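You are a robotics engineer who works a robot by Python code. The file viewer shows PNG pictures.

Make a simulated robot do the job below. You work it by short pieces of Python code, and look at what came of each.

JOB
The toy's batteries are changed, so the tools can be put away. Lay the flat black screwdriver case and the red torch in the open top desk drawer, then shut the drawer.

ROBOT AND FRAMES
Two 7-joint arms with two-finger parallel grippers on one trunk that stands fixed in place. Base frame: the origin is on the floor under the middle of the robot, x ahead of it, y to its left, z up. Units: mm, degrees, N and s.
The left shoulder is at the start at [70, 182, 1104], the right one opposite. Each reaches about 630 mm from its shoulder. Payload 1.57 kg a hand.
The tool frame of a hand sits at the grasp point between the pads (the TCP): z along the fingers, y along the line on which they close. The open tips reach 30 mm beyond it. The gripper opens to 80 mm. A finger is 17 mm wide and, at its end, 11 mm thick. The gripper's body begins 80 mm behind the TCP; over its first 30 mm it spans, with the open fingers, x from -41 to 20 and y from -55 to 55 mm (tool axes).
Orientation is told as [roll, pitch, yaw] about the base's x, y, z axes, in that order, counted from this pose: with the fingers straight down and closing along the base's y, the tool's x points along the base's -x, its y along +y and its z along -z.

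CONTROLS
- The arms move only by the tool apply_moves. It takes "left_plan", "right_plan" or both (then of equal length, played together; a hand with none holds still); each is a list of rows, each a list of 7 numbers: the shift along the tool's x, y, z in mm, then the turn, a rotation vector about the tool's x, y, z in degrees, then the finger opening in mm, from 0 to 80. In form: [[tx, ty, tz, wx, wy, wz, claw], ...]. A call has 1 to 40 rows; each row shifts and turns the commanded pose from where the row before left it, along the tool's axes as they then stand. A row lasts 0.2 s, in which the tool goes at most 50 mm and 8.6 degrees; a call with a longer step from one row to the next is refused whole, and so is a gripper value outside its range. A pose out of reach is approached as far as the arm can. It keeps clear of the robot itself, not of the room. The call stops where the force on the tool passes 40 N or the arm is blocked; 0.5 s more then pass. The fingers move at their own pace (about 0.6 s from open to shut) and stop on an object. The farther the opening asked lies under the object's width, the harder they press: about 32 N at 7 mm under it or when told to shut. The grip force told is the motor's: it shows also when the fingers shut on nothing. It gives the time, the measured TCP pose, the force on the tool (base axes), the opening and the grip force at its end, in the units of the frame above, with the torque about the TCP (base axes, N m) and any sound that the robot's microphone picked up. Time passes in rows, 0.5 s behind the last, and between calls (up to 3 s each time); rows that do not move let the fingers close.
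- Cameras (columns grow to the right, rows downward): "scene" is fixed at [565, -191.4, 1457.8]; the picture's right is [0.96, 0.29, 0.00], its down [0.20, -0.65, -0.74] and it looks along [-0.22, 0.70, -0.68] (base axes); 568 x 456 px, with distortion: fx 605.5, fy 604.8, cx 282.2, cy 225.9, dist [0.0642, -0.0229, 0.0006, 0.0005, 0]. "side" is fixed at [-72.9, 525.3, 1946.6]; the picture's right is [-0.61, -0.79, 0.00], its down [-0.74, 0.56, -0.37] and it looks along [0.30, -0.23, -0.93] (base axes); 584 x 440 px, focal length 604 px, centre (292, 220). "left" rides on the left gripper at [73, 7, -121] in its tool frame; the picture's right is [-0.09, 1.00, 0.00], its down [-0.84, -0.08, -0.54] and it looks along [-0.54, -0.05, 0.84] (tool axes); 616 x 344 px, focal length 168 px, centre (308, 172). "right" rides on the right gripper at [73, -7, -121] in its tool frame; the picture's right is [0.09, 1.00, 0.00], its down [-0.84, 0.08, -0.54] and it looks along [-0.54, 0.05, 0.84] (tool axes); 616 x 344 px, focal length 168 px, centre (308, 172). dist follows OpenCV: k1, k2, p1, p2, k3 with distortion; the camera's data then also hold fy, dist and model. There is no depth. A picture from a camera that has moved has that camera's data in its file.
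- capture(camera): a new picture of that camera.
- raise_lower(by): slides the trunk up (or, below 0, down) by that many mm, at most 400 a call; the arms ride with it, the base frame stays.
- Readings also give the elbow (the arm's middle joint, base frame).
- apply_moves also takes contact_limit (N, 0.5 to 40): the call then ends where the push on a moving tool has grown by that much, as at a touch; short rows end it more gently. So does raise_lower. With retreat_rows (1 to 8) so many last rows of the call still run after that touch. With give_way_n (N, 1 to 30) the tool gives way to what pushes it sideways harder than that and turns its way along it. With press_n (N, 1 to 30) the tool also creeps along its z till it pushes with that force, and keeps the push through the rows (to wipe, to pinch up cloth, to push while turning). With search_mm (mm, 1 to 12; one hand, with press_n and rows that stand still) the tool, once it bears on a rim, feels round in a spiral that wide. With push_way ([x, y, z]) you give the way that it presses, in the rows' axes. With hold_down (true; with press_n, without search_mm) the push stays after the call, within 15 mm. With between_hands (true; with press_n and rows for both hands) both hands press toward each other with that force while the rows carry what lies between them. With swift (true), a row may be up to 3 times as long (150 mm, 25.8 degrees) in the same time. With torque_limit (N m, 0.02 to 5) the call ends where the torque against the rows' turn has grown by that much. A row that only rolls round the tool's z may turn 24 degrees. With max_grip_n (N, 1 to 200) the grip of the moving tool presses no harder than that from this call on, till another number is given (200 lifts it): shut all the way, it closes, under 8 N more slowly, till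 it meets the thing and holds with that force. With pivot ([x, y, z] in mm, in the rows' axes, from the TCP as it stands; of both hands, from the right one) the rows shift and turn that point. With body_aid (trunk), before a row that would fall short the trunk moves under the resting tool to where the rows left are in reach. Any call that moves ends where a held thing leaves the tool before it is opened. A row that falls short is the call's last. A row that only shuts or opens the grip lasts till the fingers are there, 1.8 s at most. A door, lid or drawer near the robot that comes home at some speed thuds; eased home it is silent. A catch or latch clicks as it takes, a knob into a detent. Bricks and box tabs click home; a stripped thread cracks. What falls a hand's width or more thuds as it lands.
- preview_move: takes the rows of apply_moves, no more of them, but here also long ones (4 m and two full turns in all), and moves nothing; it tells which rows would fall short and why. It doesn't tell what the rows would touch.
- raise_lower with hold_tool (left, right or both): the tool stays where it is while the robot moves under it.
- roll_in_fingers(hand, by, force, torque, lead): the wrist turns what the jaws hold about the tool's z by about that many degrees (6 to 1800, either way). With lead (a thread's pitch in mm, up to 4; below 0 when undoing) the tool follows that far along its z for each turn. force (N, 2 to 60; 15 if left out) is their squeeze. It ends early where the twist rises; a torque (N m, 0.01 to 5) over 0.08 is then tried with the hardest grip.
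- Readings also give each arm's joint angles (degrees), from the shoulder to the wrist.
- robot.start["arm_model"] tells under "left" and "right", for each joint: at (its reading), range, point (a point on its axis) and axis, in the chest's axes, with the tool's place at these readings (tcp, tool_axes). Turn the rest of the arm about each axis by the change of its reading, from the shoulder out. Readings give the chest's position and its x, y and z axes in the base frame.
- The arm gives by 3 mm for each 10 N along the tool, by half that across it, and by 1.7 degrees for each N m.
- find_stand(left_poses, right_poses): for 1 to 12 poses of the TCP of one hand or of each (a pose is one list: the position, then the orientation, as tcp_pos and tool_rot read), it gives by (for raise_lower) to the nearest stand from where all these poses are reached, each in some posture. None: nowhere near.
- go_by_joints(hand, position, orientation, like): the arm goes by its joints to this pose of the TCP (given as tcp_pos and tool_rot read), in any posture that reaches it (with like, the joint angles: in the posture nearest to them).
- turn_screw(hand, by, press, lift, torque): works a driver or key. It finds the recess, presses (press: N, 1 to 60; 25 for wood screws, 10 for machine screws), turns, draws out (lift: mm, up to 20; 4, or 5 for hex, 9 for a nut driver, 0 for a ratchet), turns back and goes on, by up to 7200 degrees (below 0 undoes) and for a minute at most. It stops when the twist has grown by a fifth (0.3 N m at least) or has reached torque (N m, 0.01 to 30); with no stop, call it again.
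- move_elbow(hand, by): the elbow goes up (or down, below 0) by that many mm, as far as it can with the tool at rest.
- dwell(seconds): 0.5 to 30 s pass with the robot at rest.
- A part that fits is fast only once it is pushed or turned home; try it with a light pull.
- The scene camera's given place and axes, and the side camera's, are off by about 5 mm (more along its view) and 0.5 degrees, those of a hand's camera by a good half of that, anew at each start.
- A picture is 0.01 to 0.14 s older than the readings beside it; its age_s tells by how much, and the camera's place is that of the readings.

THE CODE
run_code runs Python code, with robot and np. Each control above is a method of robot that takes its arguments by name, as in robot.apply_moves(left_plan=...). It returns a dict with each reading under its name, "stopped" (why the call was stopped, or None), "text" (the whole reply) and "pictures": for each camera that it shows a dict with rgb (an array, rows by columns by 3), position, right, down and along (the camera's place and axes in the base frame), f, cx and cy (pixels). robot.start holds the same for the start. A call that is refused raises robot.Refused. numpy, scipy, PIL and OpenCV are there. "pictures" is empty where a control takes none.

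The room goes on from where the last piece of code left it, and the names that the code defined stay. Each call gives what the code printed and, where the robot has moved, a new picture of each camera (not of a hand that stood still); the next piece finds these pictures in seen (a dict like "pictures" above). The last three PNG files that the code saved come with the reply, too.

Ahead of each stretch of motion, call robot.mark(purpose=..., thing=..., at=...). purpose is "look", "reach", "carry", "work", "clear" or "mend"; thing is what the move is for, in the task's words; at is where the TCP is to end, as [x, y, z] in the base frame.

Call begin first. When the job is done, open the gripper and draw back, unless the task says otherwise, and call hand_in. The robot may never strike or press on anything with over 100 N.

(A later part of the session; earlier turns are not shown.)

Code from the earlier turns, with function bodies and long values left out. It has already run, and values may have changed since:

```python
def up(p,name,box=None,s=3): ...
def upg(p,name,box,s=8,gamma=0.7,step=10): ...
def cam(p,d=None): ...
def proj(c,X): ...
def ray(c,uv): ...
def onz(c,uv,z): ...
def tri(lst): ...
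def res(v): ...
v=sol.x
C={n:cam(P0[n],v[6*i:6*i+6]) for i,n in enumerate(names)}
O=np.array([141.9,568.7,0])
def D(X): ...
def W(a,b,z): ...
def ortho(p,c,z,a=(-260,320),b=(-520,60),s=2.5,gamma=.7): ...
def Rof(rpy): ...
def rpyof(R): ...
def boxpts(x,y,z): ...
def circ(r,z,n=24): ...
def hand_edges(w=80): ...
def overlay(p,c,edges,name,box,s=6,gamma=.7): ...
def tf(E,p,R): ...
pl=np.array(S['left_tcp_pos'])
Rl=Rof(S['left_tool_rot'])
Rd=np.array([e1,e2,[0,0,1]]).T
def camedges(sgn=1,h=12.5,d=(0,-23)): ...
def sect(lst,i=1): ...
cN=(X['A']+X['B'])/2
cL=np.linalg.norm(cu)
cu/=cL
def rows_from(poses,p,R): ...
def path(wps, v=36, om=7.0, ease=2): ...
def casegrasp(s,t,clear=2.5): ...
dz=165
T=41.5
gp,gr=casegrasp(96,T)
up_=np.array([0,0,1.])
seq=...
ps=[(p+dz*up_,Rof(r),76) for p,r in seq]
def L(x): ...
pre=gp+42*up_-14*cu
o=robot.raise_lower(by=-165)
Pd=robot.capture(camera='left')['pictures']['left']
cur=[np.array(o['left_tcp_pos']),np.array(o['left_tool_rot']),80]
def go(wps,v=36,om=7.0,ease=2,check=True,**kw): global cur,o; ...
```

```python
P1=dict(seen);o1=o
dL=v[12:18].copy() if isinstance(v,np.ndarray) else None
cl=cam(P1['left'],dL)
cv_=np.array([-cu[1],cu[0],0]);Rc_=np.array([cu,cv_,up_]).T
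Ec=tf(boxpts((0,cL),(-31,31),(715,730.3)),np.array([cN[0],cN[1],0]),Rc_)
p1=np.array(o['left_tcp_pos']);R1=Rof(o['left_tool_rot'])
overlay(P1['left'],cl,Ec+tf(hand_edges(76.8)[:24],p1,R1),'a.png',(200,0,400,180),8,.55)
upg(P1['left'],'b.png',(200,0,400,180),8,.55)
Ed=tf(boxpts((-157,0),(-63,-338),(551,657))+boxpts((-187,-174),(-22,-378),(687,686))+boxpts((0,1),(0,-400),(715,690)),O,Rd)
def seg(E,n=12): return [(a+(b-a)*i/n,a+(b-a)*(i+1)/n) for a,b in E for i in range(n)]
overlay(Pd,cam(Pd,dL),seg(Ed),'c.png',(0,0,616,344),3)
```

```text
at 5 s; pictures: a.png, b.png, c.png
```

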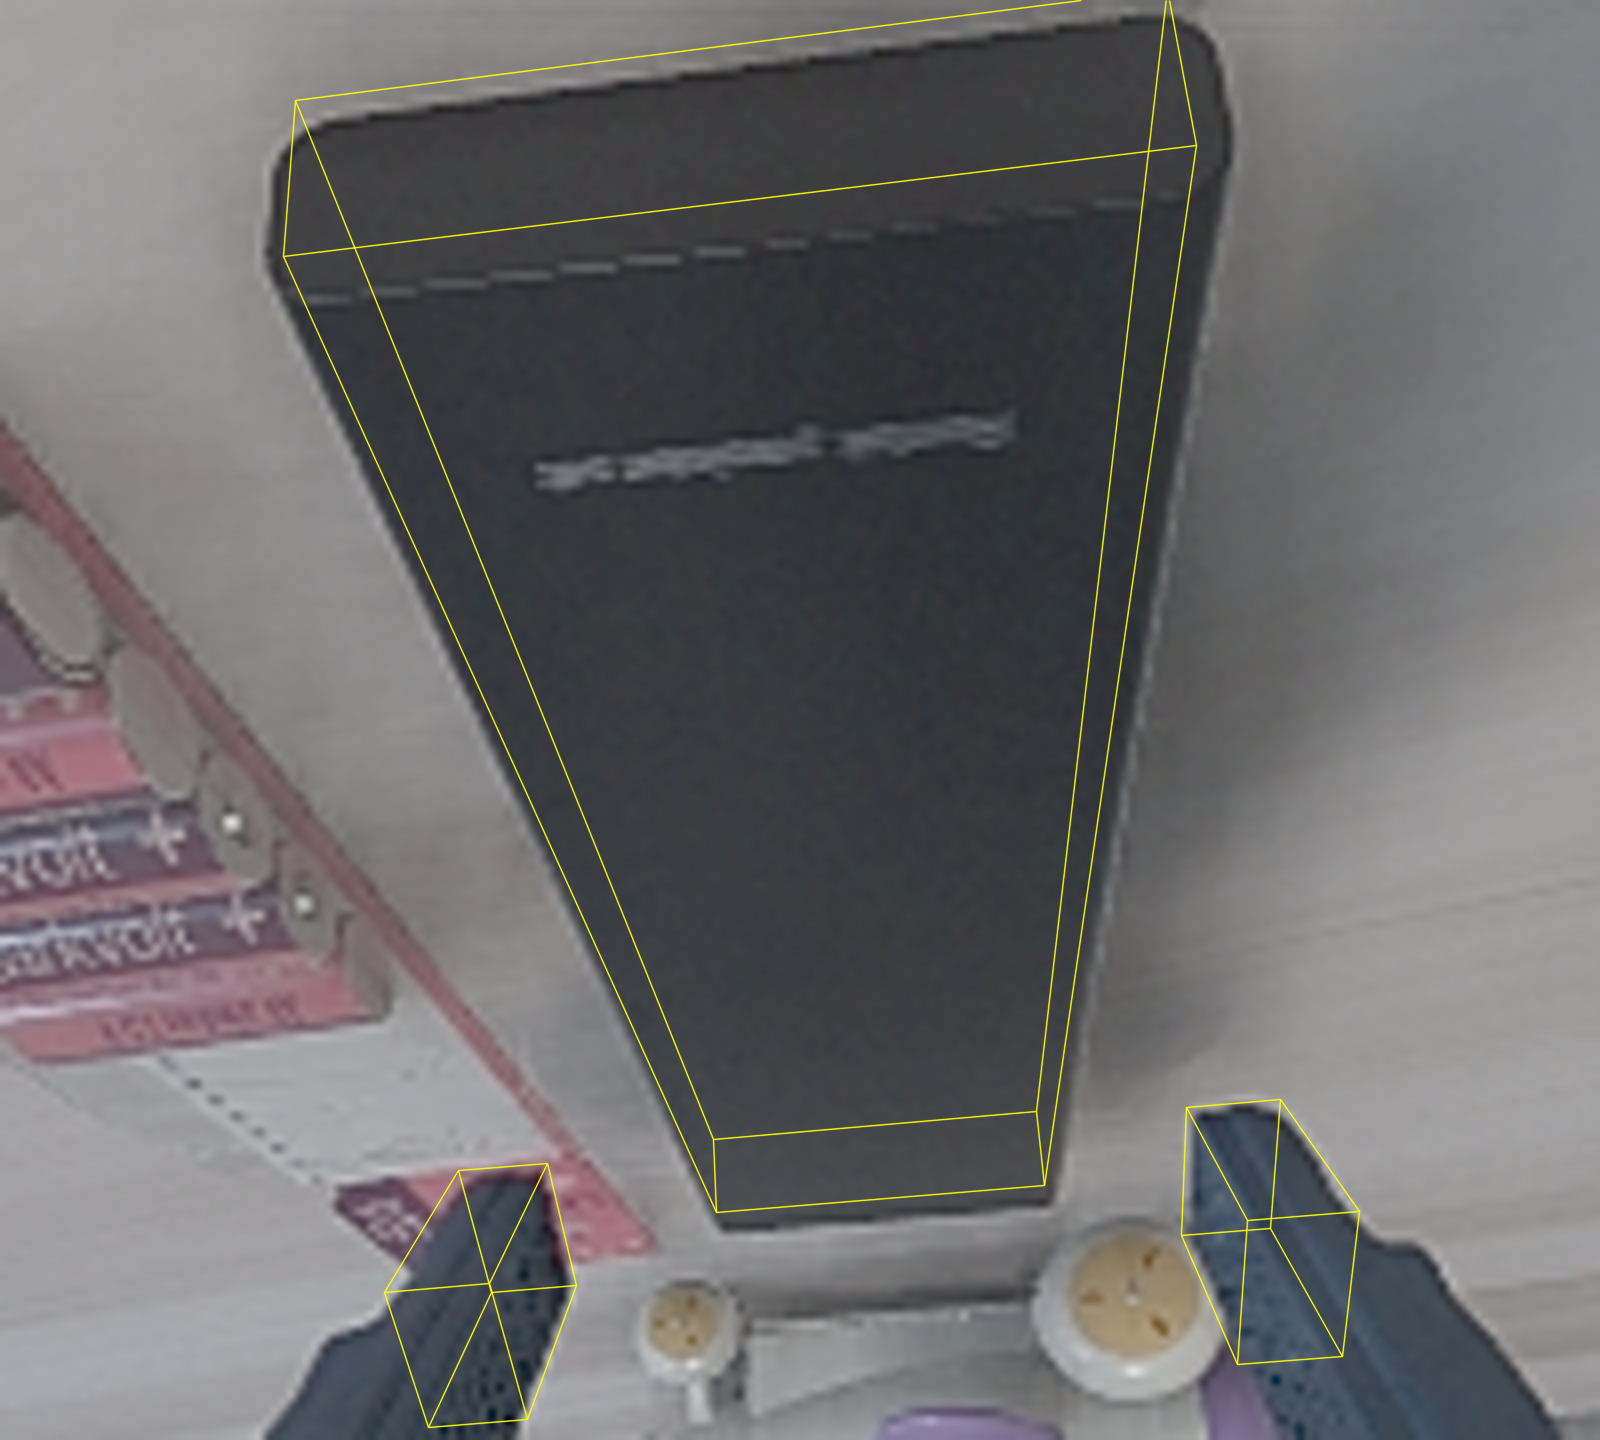

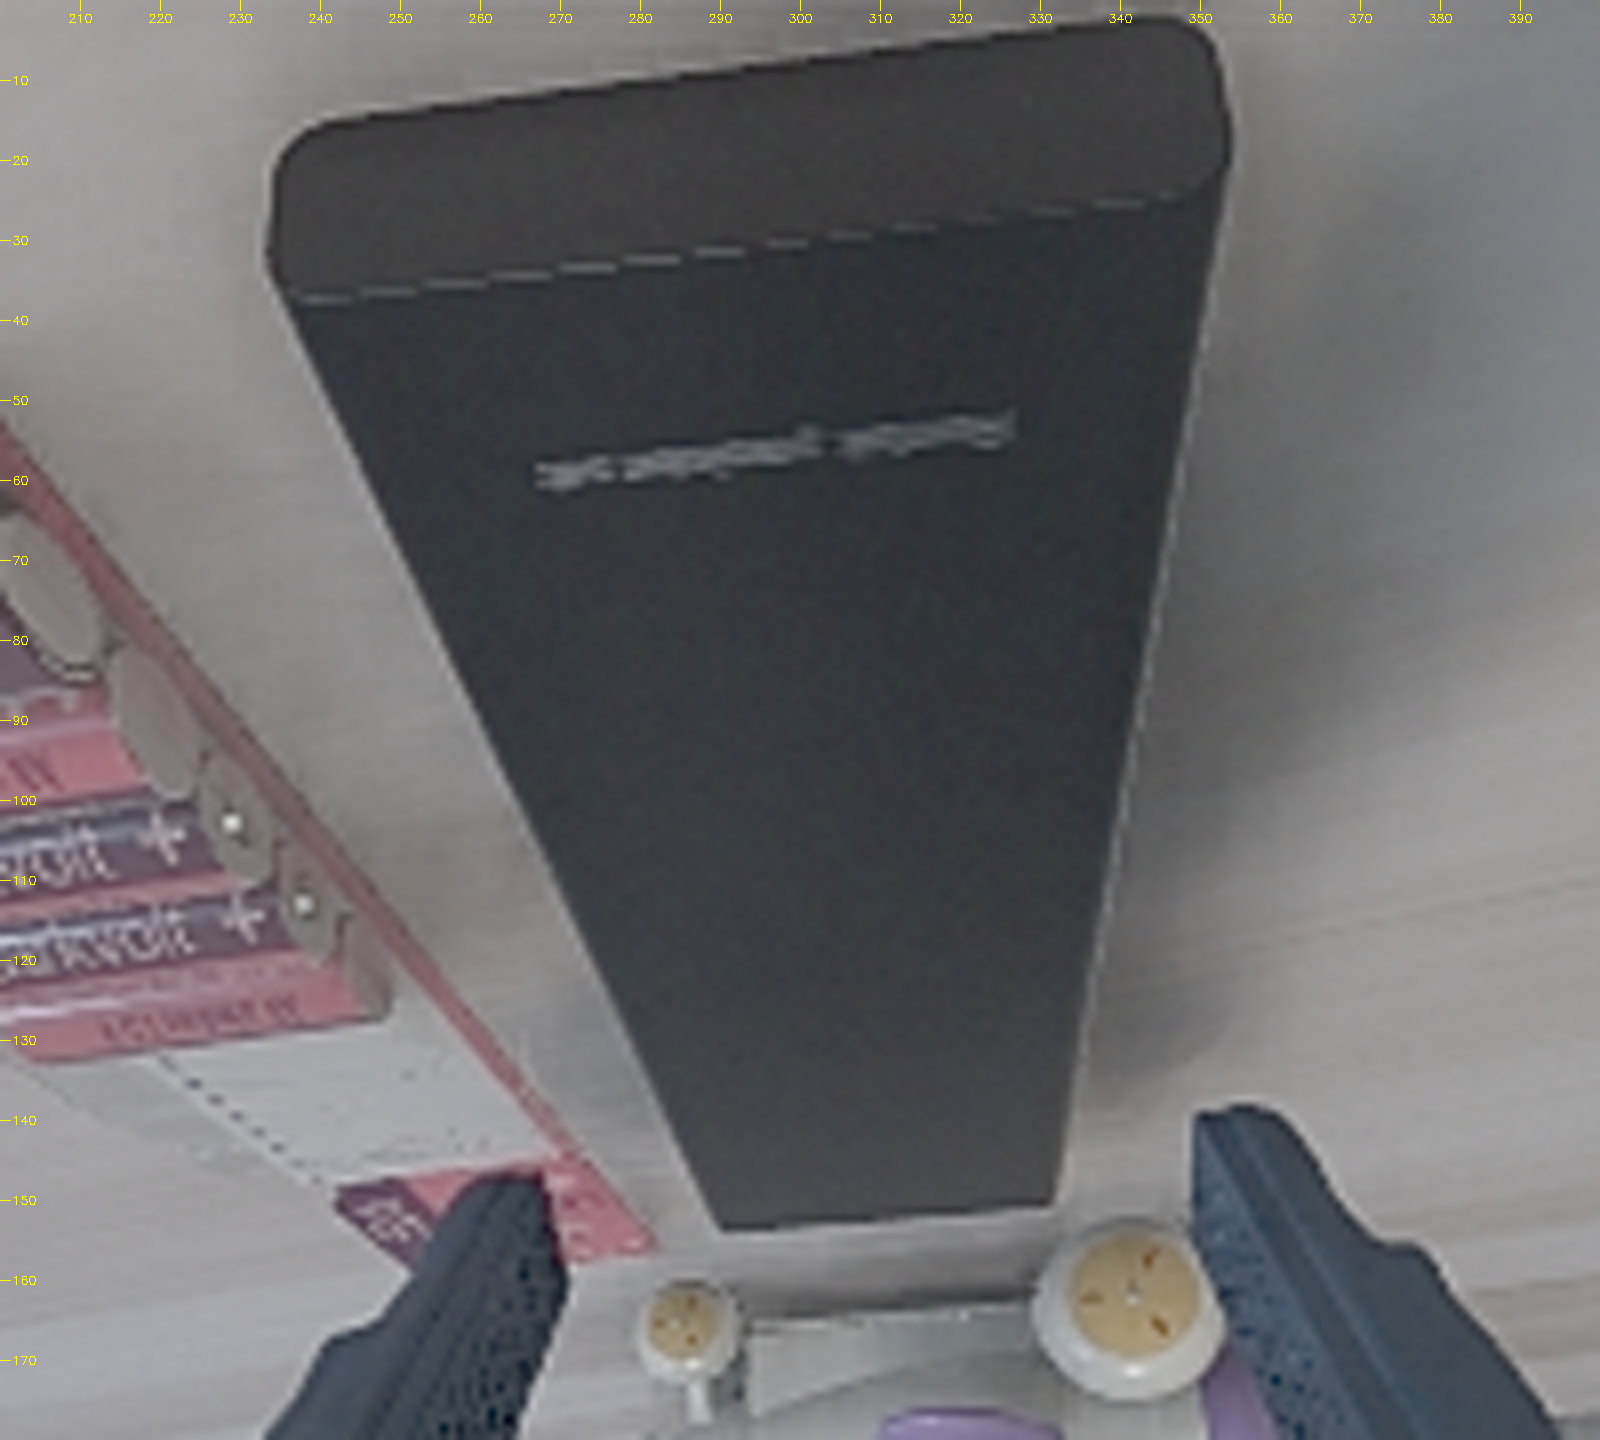

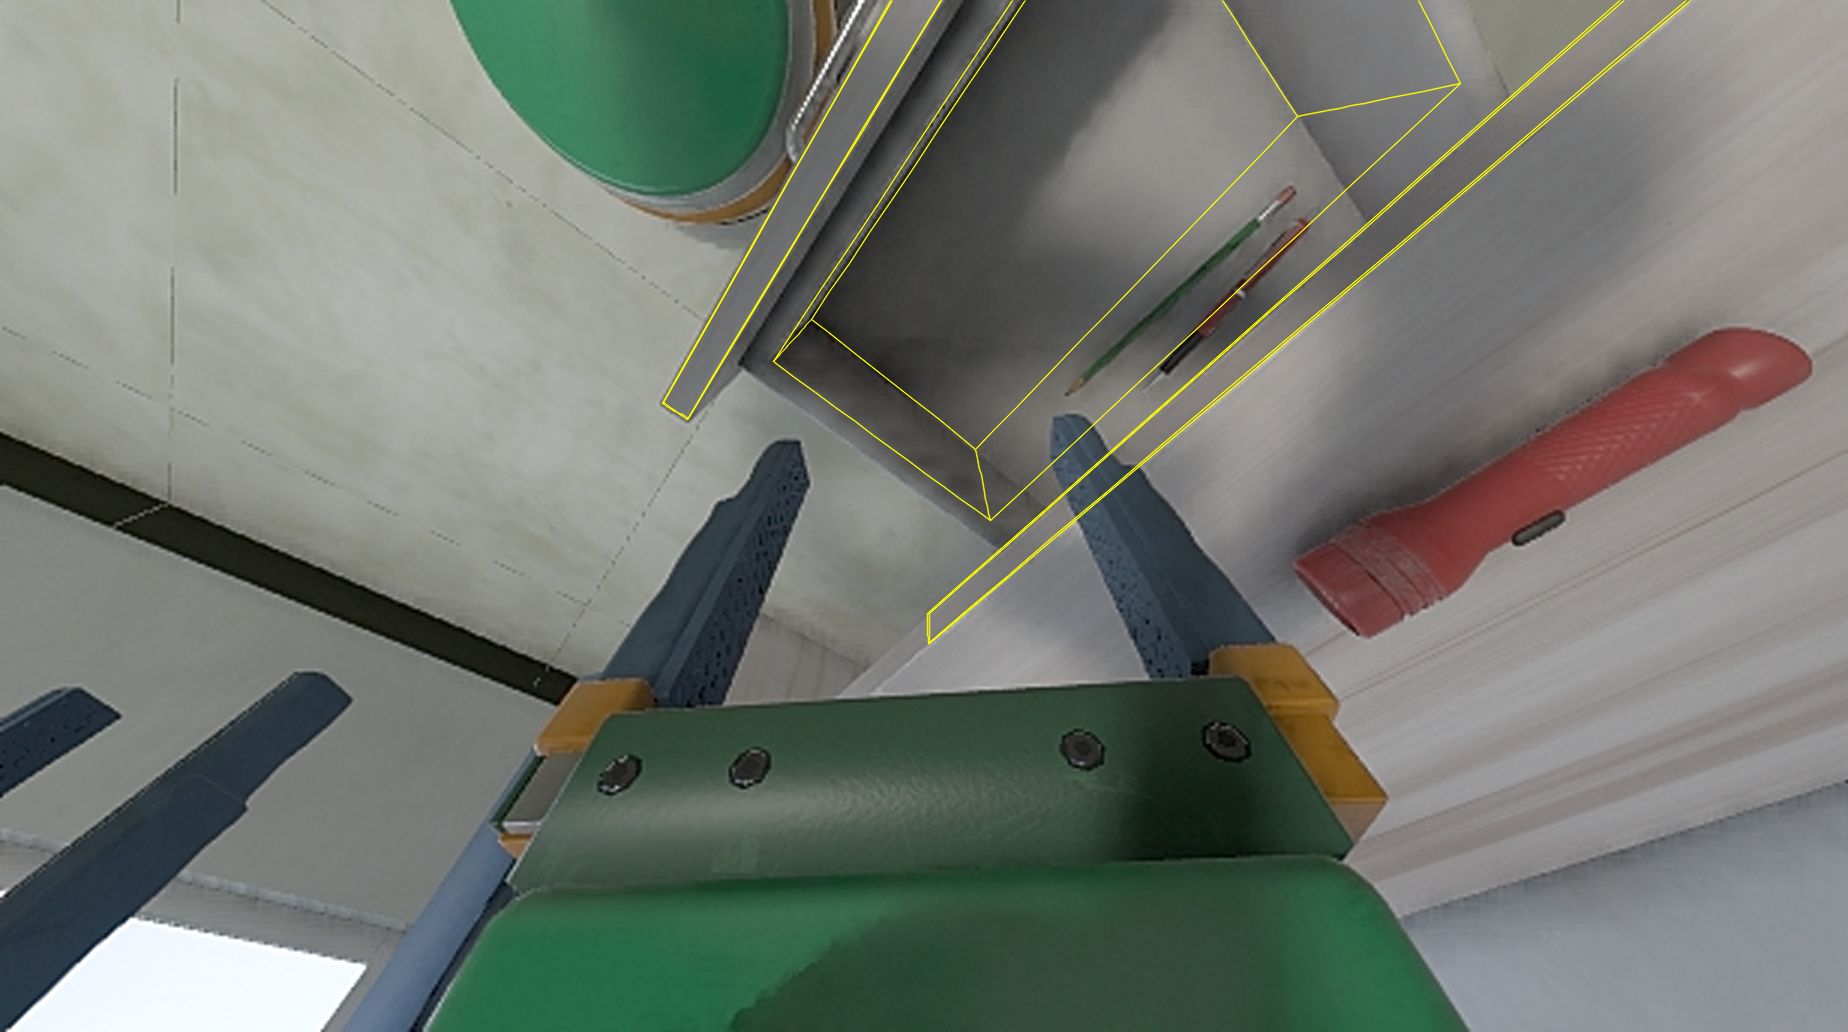

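```python
def cf(Xw): return np.r_[(Rc_.T@(Xw-np.array([cN[0],cN[1],0])))]
px=lambda x,y:(200+x/8,y/8)
for cc,nm in ((cl,'adj'),(cam(P1['left']),'raw')):
  for zt in (730.3,732,733,734):
    print(nm,zt,'near top',cf(onz(cc,px(760,247),zt)),'far',cf(onz(cc,px(722,1232),zt)),cf(onz(cc,px(1050,1203),zt)),'sides',cf(onz(cc,px(268,240),zt-5)),cf(onz(cc,px(1231,130),zt-5)))
  d=ray(cc,px(760,70));o_=cf(cc['t']);dd=Rc_.T@d;print('bottom z at s=0',o_+dd*(-o_[0]/dd[0]))
  d=ray(cc,px(760,247));dd=Rc_.T@d;print('top z at s=0',o_+dd*(-o_[0]/dd[0]))
  print('card edge',cf(onz(cc,px(430,930),718)),cf(onz(cc,px(658,1250),720)),cf(onz(cc,px(540,1080),718)))
print(cf(p1),cf(gp))
upg(P1['right'],'a.png',(420,40,616,200),7,.55)
```

```text
adj 730.3 near top [  3.    1.5 730.3] far [179.1 -31.6 730.3] [178.3  32.7 730.3] sides [  2.  -33.4 725.3] [  2.5  34.4 725.3]
adj 732 near top [  1.8   1.6 732. ] far [175.  -30.9 732. ] [174.2  32.2 732. ] sides [  1.  -32.8 727. ] [  1.5  34.  727. ]
adj 733 near top [  1.2   1.6 733. ] far [172.6 -30.5 733. ] [171.8  32.  733. ] sides [  0.3 -32.4 728. ] [  0.8  33.8 728. ]
adj 734 near top [  0.5   1.7 734. ] far [170.2 -30.2 734. ] [169.4  31.7 734. ] sides [ -0.3 -32.  729. ] [  0.2  33.5 729. ]
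bottom z at s=0 [  0.    2.4 717.9]
top z at s=0 [  0.    1.7 734.7]
card edge [ 92.3 -56.9 718. ] [211.2 -51.2 720. ] [135.7 -54.7 718. ]
raw 730.3 near top [  0.4   1.7 730.3] far [174.3 -30.7 730.3] [173.5  32.8 730.3] sides [ -0.5 -32.8 725.3] [ -0.1  34.3 725.3]
raw 732 near top [ -0.8   1.8 732. ] far [170.2 -30.1 732. ] [169.4  32.3 732. ] sides [ -1.6 -32.1 727. ] [ -1.2  33.9 727. ]
raw 733 near top [ -1.5   1.9 733. ] far [167.8 -29.7 733. ] [167.   32.1 733. ] sides [ -2.2 -31.7 728. ] [ -1.8  33.7 728. ]
raw 734 near top [ -2.1   2.  734. ] far [165.4 -29.3 734. ] [164.6  31.8 734. ] sides [ -2.8 -31.4 729. ] [ -2.4  33.4 729. ]
bottom z at s=0 [  0.    2.5 713.5]
top z at s=0 [  0.    1.8 730.8]
card edge [ 88.9 -55.9 718. ] [206.4 -50.1 720. ] [131.8 -53.7 718. ]
[ 68.2   1.4 788. ] [ 81.4  -0.  745.6]
at 5 s; pictures: a.png
```

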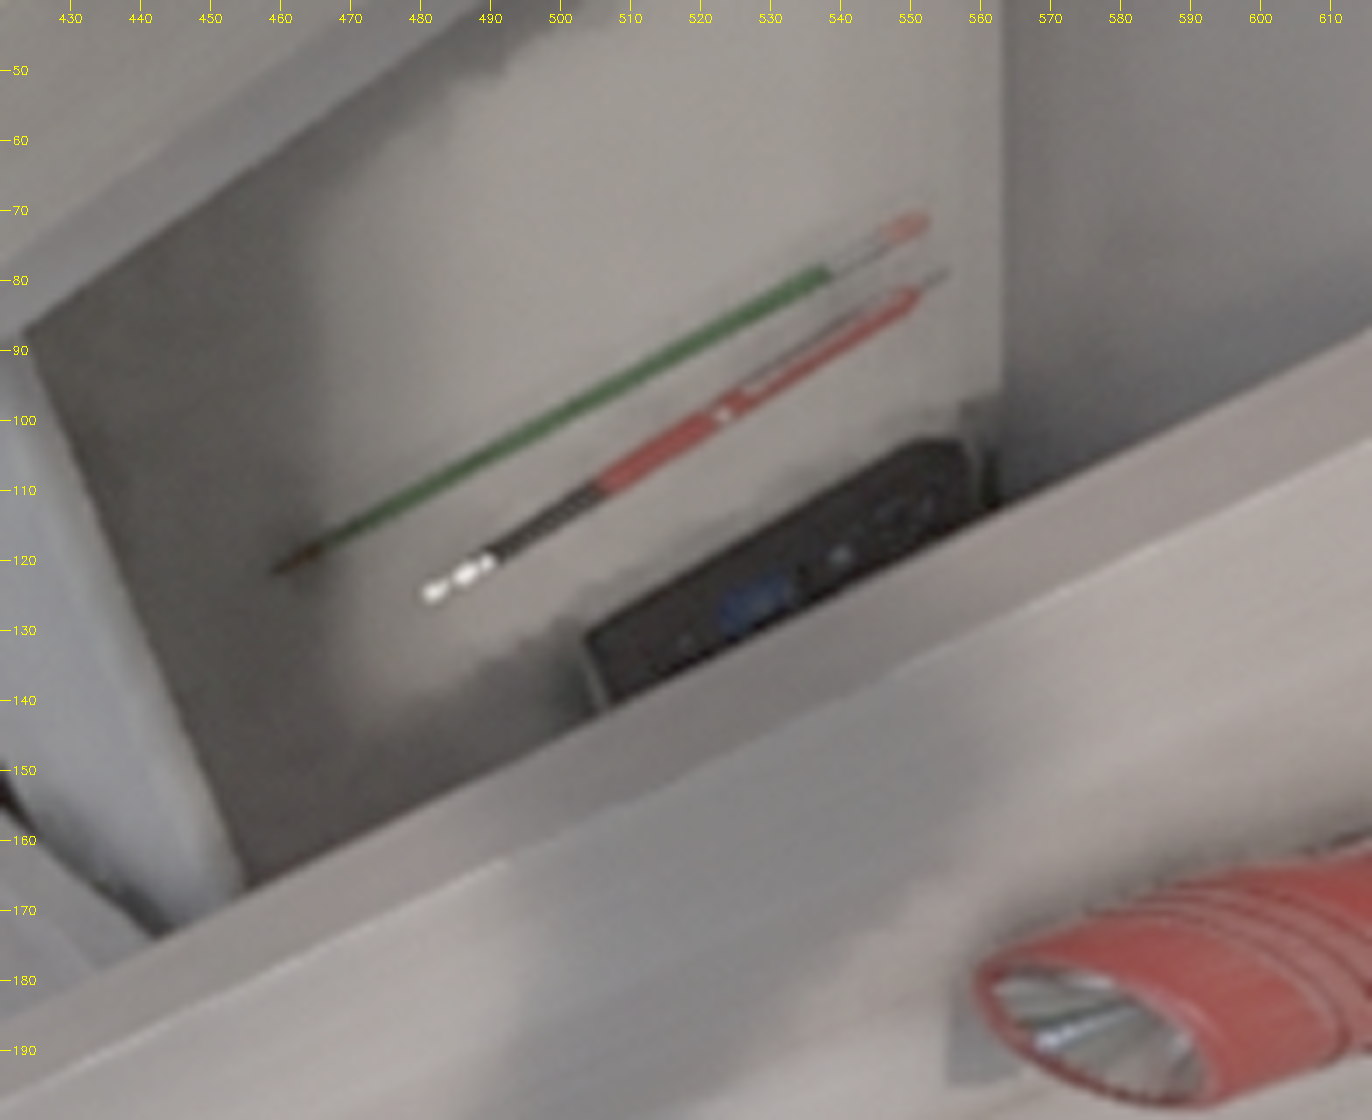

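```python
gp2=gp+0.5*up_
robot.mark(purpose='reach',thing='flat black screwdriver case',at=L(gp2))
go([(gp2,gr,76)],v=8,ease=1,contact_limit=6)
def grip(w,n=1,**kw):
    global o
    o=robot.apply_moves(left_plan=[[0,0,0,0,0,0,w]]*n,**kw);cur[2]=w
    print('\n'.join(l for l in o['text'].split('\n') if not l.startswith('right_')))
    return o
if not o['stopped']:
    grip(0)
```

```text
7 rows; aim [570.2 402.3 746.1] [  0.  -41.5  32.1] stopped: None desk frame [ 185.7 -420.8  747.6]
clock: 7.7
left_tcp_pos: [570.9, 402.8, 747.6]
left_tool_rot: [0.2, -41.6, 32.1]
left_ft_force: [-1.2, -1.3, 2.8]
left_wrist_torque: [-0.1, -0.06, -0.02]
left_width: 76.9
left_grip_force: 0.2
left_joint angles: [69.6, 35.8, -43.4, 42.0, 32.1, -62.2, 32.2]
left_elbow: [252.7, 297.2, 887.7]
left joints allow a turn about the tool's z of: [210.0, -150.0]
trunk travel left (down, up): [-577.0, 363.0]
chest position: [3.1, 2.0, 939.8]
chest axes: [[1.0, 0.0, -0.0029], [0.0, 1.0, -0.0014], [0.0029, 0.0014, 1.0]]
clock: 8.7
left_tcp_pos: [570.4, 403.2, 747.7]
left_tool_rot: [0.1, -41.6, 32.1]
left_ft_force: [1.5, 0.9, 2.9]
left_mean force: [0.04, 0.4, 2.24]
left_wrist_torque: [0.06, -0.09, 0.02]
left_width: 64.8
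left_grip_force: 32.2
left_joint angles: [69.4, 36.0, -43.3, 42.5, 32.2, -62.4, 32.2]
left_elbow: [247.6, 301.2, 888.6]
left joints allow a turn about the tool's z of: [210.0, -150.0]
trunk travel left (down, up): [-577.0, 363.0]
chest position: [3.1, 2.2, 939.8]
chest axes: [[1.0, 0.0001, -0.0028], [-0.0001, 1.0, -0.0016], [0.0028, 0.0016, 1.0]]
at 9 s; pictures: scene, left, side
```

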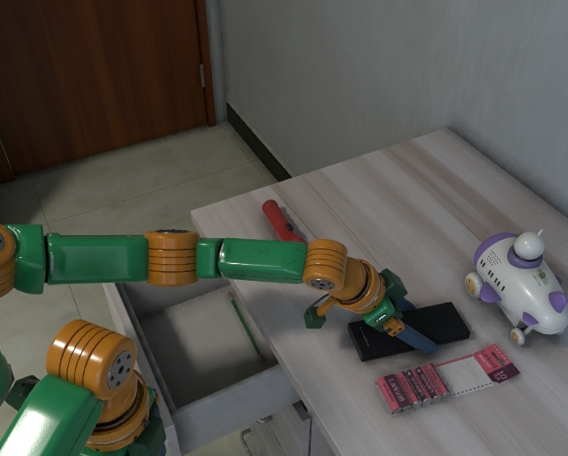

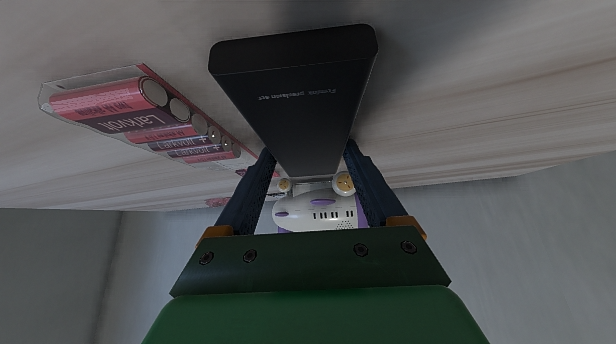

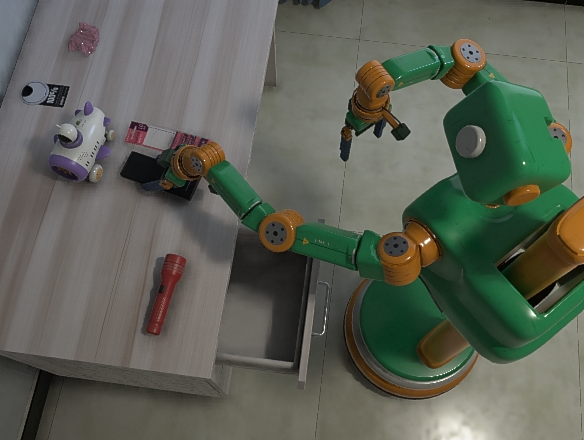

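```python
P2=dict(seen);o2=o
rp=[0,-T,-44.95]
robot.mark(purpose='carry',thing='flat black screwdriver case',at=L(W(-98,-236.5,582)))
go([(gp2+32*up_-8*cu,gr,0),(W(120,-400,808),[0,-T,22],0),(W(-70,-262,800),[0,-T,-36],0),(W(-96,-236.5,735),rp,0)],v=26,om=6,ease=3)
```

```text
20 rows; aim [241.5 333.7 735. ] [  0.  -41.5 -45. ] stopped: None desk frame [ -96.9 -235.9  736.3]
clock: 13.8
left_tcp_pos: [240.4, 333.4, 736.3]
left_tool_rot: [0.2, -41.5, -44.8]
left_ft_force: [-0.5, 1.1, -2.4]
left_wrist_torque: [-0.04, -0.02, 0.0]
left_width: 64.8
left_grip_force: 32.4
left_joint angles: [74.2, 127.0, -96.5, 116.4, 134.1, -51.5, -78.9]
left_elbow: [-40.4, 371.3, 968.8]
left joints allow a turn about the tool's z of: [110.0, -270.0]
trunk travel left (down, up): [-577.0, 363.0]
chest position: [0.6, 2.1, 939.7]
chest axes: [[1.0, 0.0, -0.0015], [0.0, 1.0, -0.0023], [0.0015, 0.0023, 1.0]]
at 14 s; pictures: scene, left, side
```

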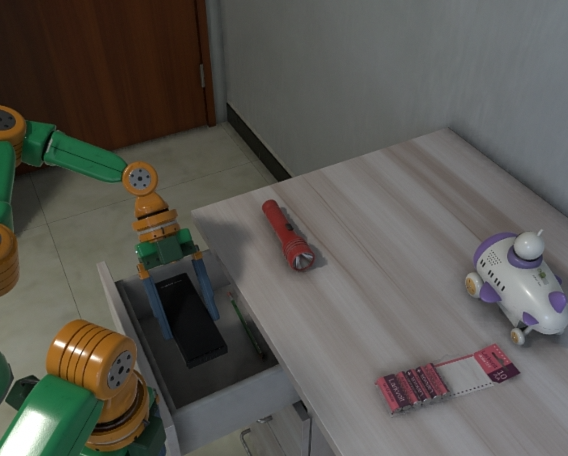

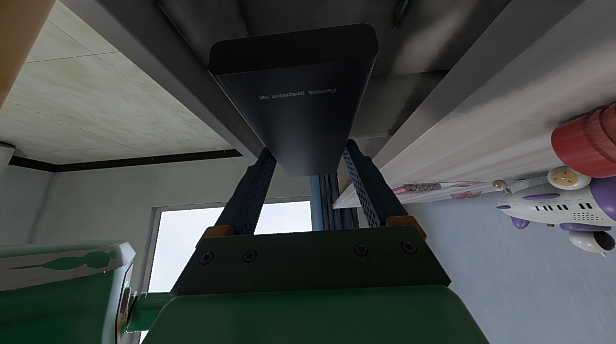

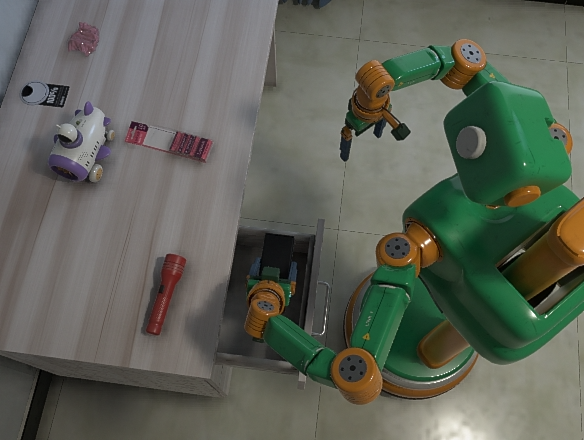

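```python
P3=dict(seen);o3=o
p2=np.array(o2['left_tcp_pos']);R2=Rof(o2['left_tool_rot'])
Ec=tf(boxpts((0,cL),(-32,34),(717,734)),np.array([cN[0],cN[1],0]),Rc_)
Ect=[(R2.T@(a-p2),R2.T@(b-p2)) for a,b in Ec]
p3=np.array(o['left_tcp_pos']);R3=Rof(o['left_tool_rot'])
Eh=tf(Ect+hand_edges(65)[:24]+camedges(1,11.5,(0,-23)),p3,R3)
for nm,e in (('case',Ect),('cam',camedges(1,11.5,(0,-23)))):
    q=D(np.array([x for ab in tf(e,p3,R3) for x in ab]));print(nm,q.min(0),q.max(0))
overlay(P3['scene'],C['scene'],Eh+Ed,'a.png',(90,190,300,440),6,.55)
overlay(P3['side'],C['side'],Eh+Ed,'b.png',(200,210,340,400),8,.55)
overlay(P3['left'],cam(P3['left'],dL),Eh[:36]+seg(Ed),'c.png',(150,0,500,230),4,.5)
```

```text
case [-129.9 -323.5  705.4] [ -63.2 -153.7  722.8]
cam [-103.1 -104.9  766.8] [-77.3 -75.1 796.7]
at 14 s; pictures: a.png, b.png, c.png
```

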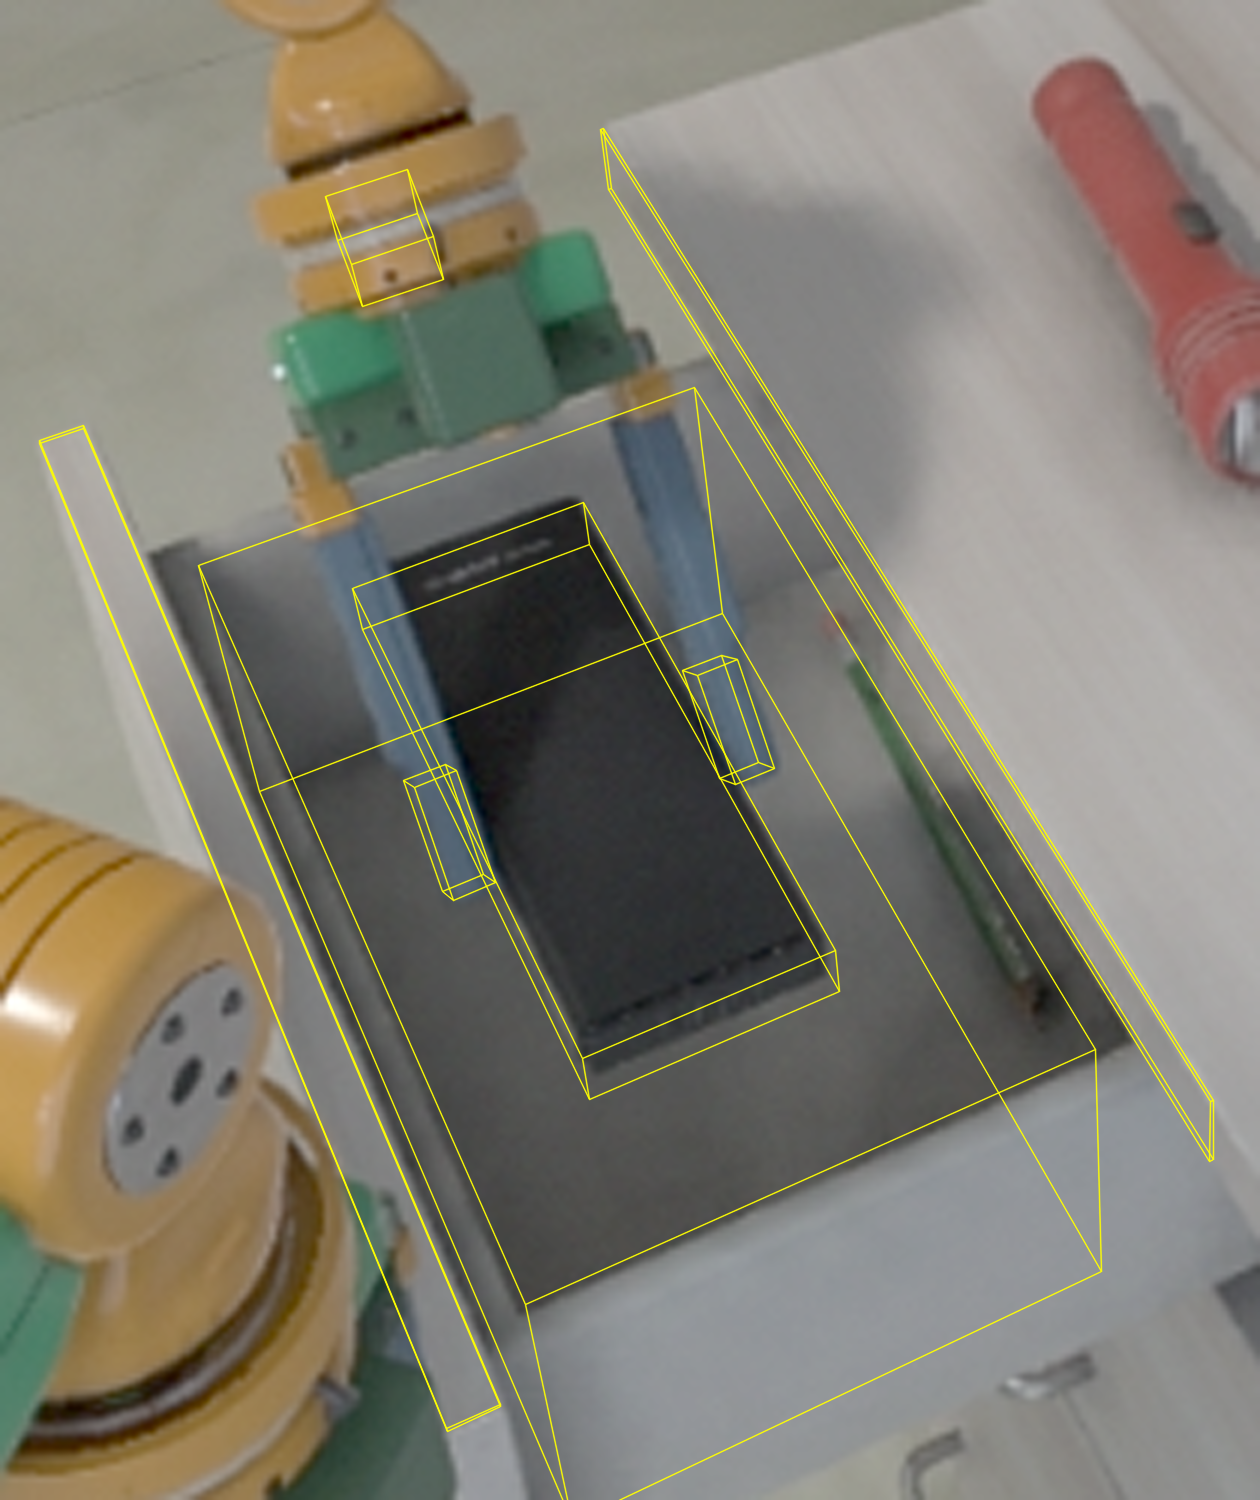

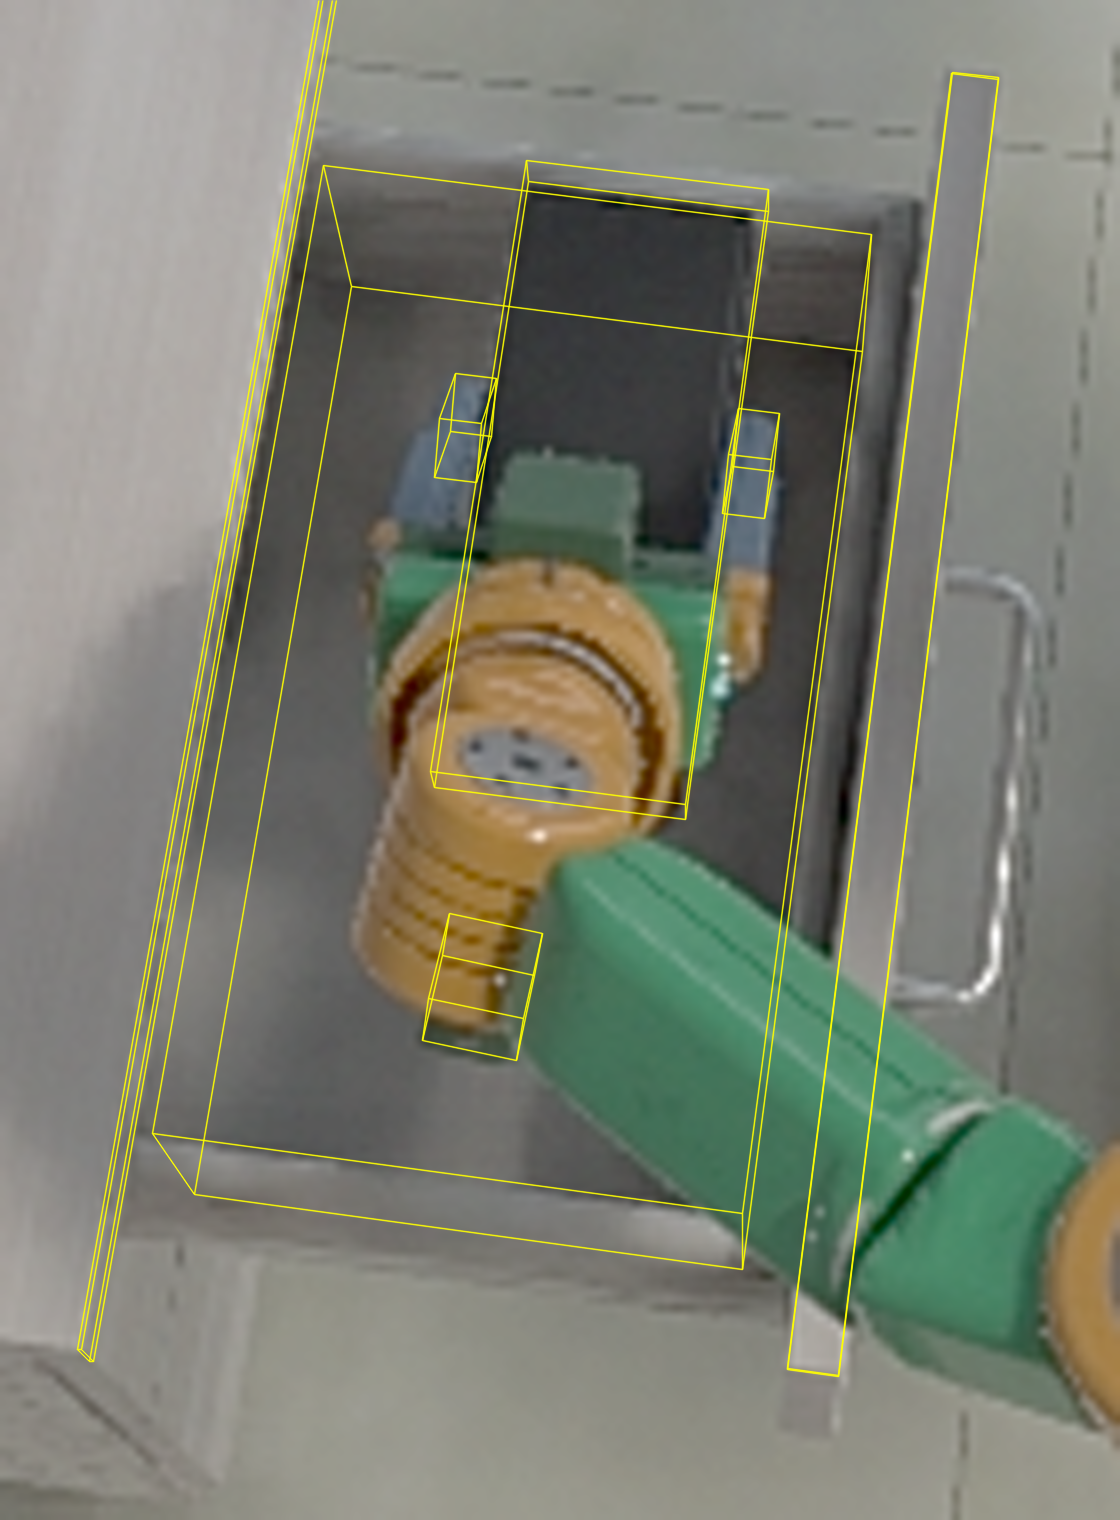

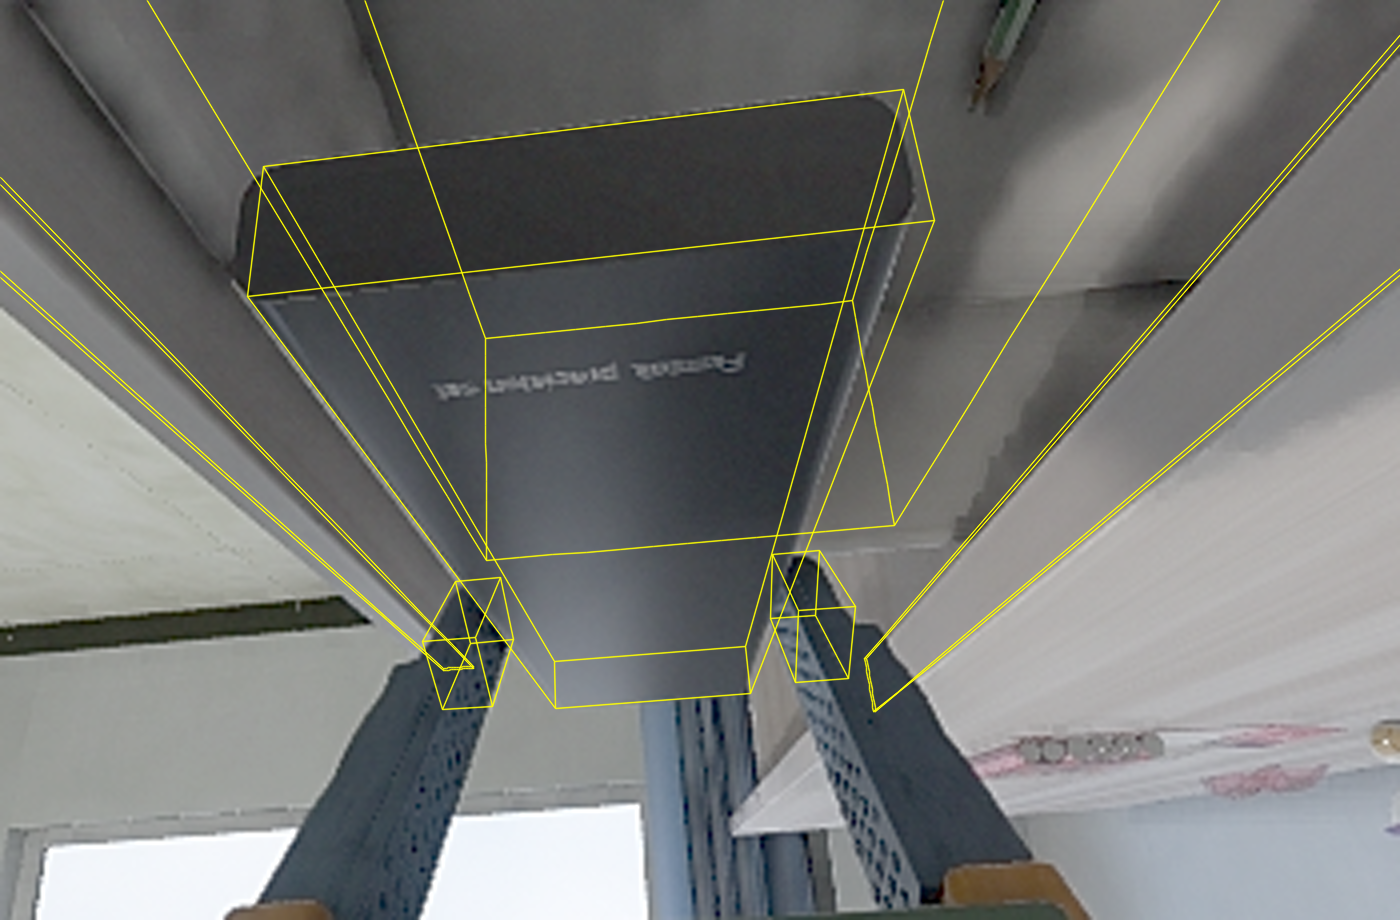

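```python
robot.mark(purpose='carry',thing='flat black screwdriver case',at=L(W(-96.5,-240.5,582)))
go([(W(-96,-240,690),rp,0),(W(-96.5,-240.5,592),rp,0)],v=18,ease=2)
if not o['stopped']:
    go([(W(-96.5,-240.5,575),rp,0)],v=1.7,ease=0,contact_limit=4)
```

```text
10 rows; aim [243.9 330.5 592. ] [  0.  -41.5 -45. ] stopped: None desk frame [ -98.5 -238.5  593.7]
clock: 16.3
left_tcp_pos: [241.1, 330.5, 593.7]
left_tool_rot: [0.3, -41.2, -44.8]
left_ft_force: [-0.9, 1.0, -0.7]
left_wrist_torque: [-0.01, -0.02, -0.02]
left_width: 64.8
left_grip_force: 32.2
left_joint angles: [89.5, 103.3, -145.5, 95.7, 165.0, -29.4, -122.1]
left_elbow: [31.8, 399.0, 920.1]
left joints allow a turn about the tool's z of: [50.0, -290.0]
trunk travel left (down, up): [-577.0, 363.0]
chest position: [1.4, 1.2, 939.6]
chest axes: [[1.0, 0.0, -0.0019], [0.0, 1.0, -0.0025], [0.0019, 0.0025, 1.0]]
NOT RUN: left hand would fall short: row 2, 5, 8, 11 (row 2: joint 3, 5 at its end (1 is at the shoulder); short by 4.0 mm and 0.0 degrees; another posture of the arm reaches the last pose; with body_aid the robot looks for a place from which the rows are in reach)
at 16 s; pictures: scene, left, side
```

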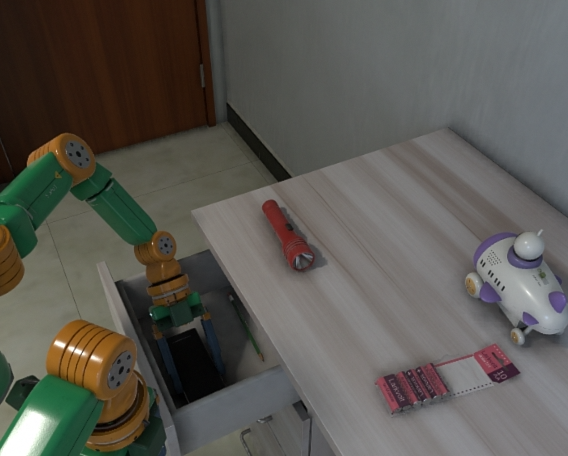

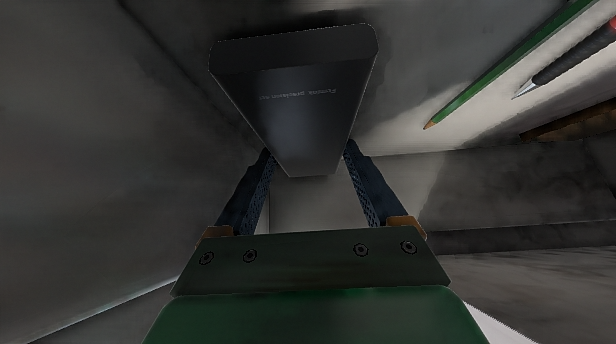

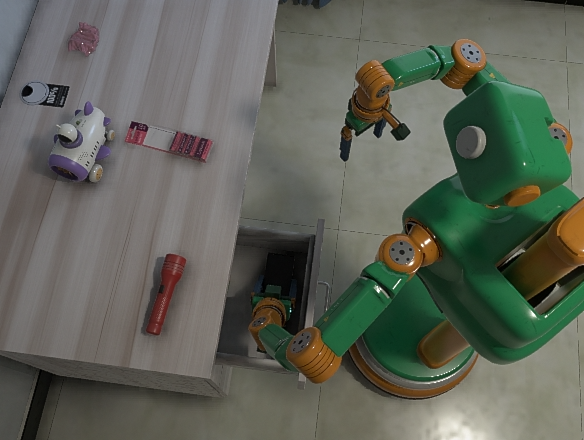

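```python
P4=dict(seen);o4=o
upg(P4['left'],'a.png',(330,60,530,220),7,.5)
c3=cam(P3['left'],dL);c4=cam(P4['left'],dL);cd=cam(Pd,dL)
print(D(tri([(cd,(1065/3,396/3)),(c3,(150+972/4,112/4)),(c4,(423,129.5))])),D(tri([(c3,(150+972/4,112/4)),(c4,(423,129.5))])))
C['c3']=c3;C['c4']=c4;C['cd']=cd
print(sect([('c3',(150+1150/4,287/4)),('c4',(420,152.5)),('cd',(1000/3,467/3))]))
for n in (1,2,3):
    print(n,robot.preview_move(left_plan=rows_from([(cur[0]-up_*12*(i+1)/n,Rof(rp),0) for i in range(n)],cur[0],Rof(rp)))['text'])
```

```text
[  17.9 -261.6  558.4] [  17.4 -261.5  558.5]
(array([-336.7,  557.3]), array([-2.5,  1.5,  1.2]))
1 left hand would fall short: row 1 (row 1: joint 3, 5 at its end (1 is at the shoulder); short by 13.0 mm and 0.0 degrees; another posture of the arm reaches the last pose; with body_aid the robot looks for a place from which the rows are in reach)
2 left hand would fall short: row 1, 2 (row 1: joint 3, 5 at its end (1 is at the shoulder); short by 7.0 mm and 0.0 degrees; another posture of the arm reaches the last pose; with body_aid the robot looks for a place from which the rows are in reach)
3 left hand would fall short: row 1, 2, 3 (row 1: joint 3, 5 at its end (1 is at the shoulder); short by 5.0 mm and 0.0 degrees; another posture of the arm reaches the last pose; with body_aid the robot looks for a place from which the rows are in reach)
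at 16 s; pictures: scene, side, a.png
```

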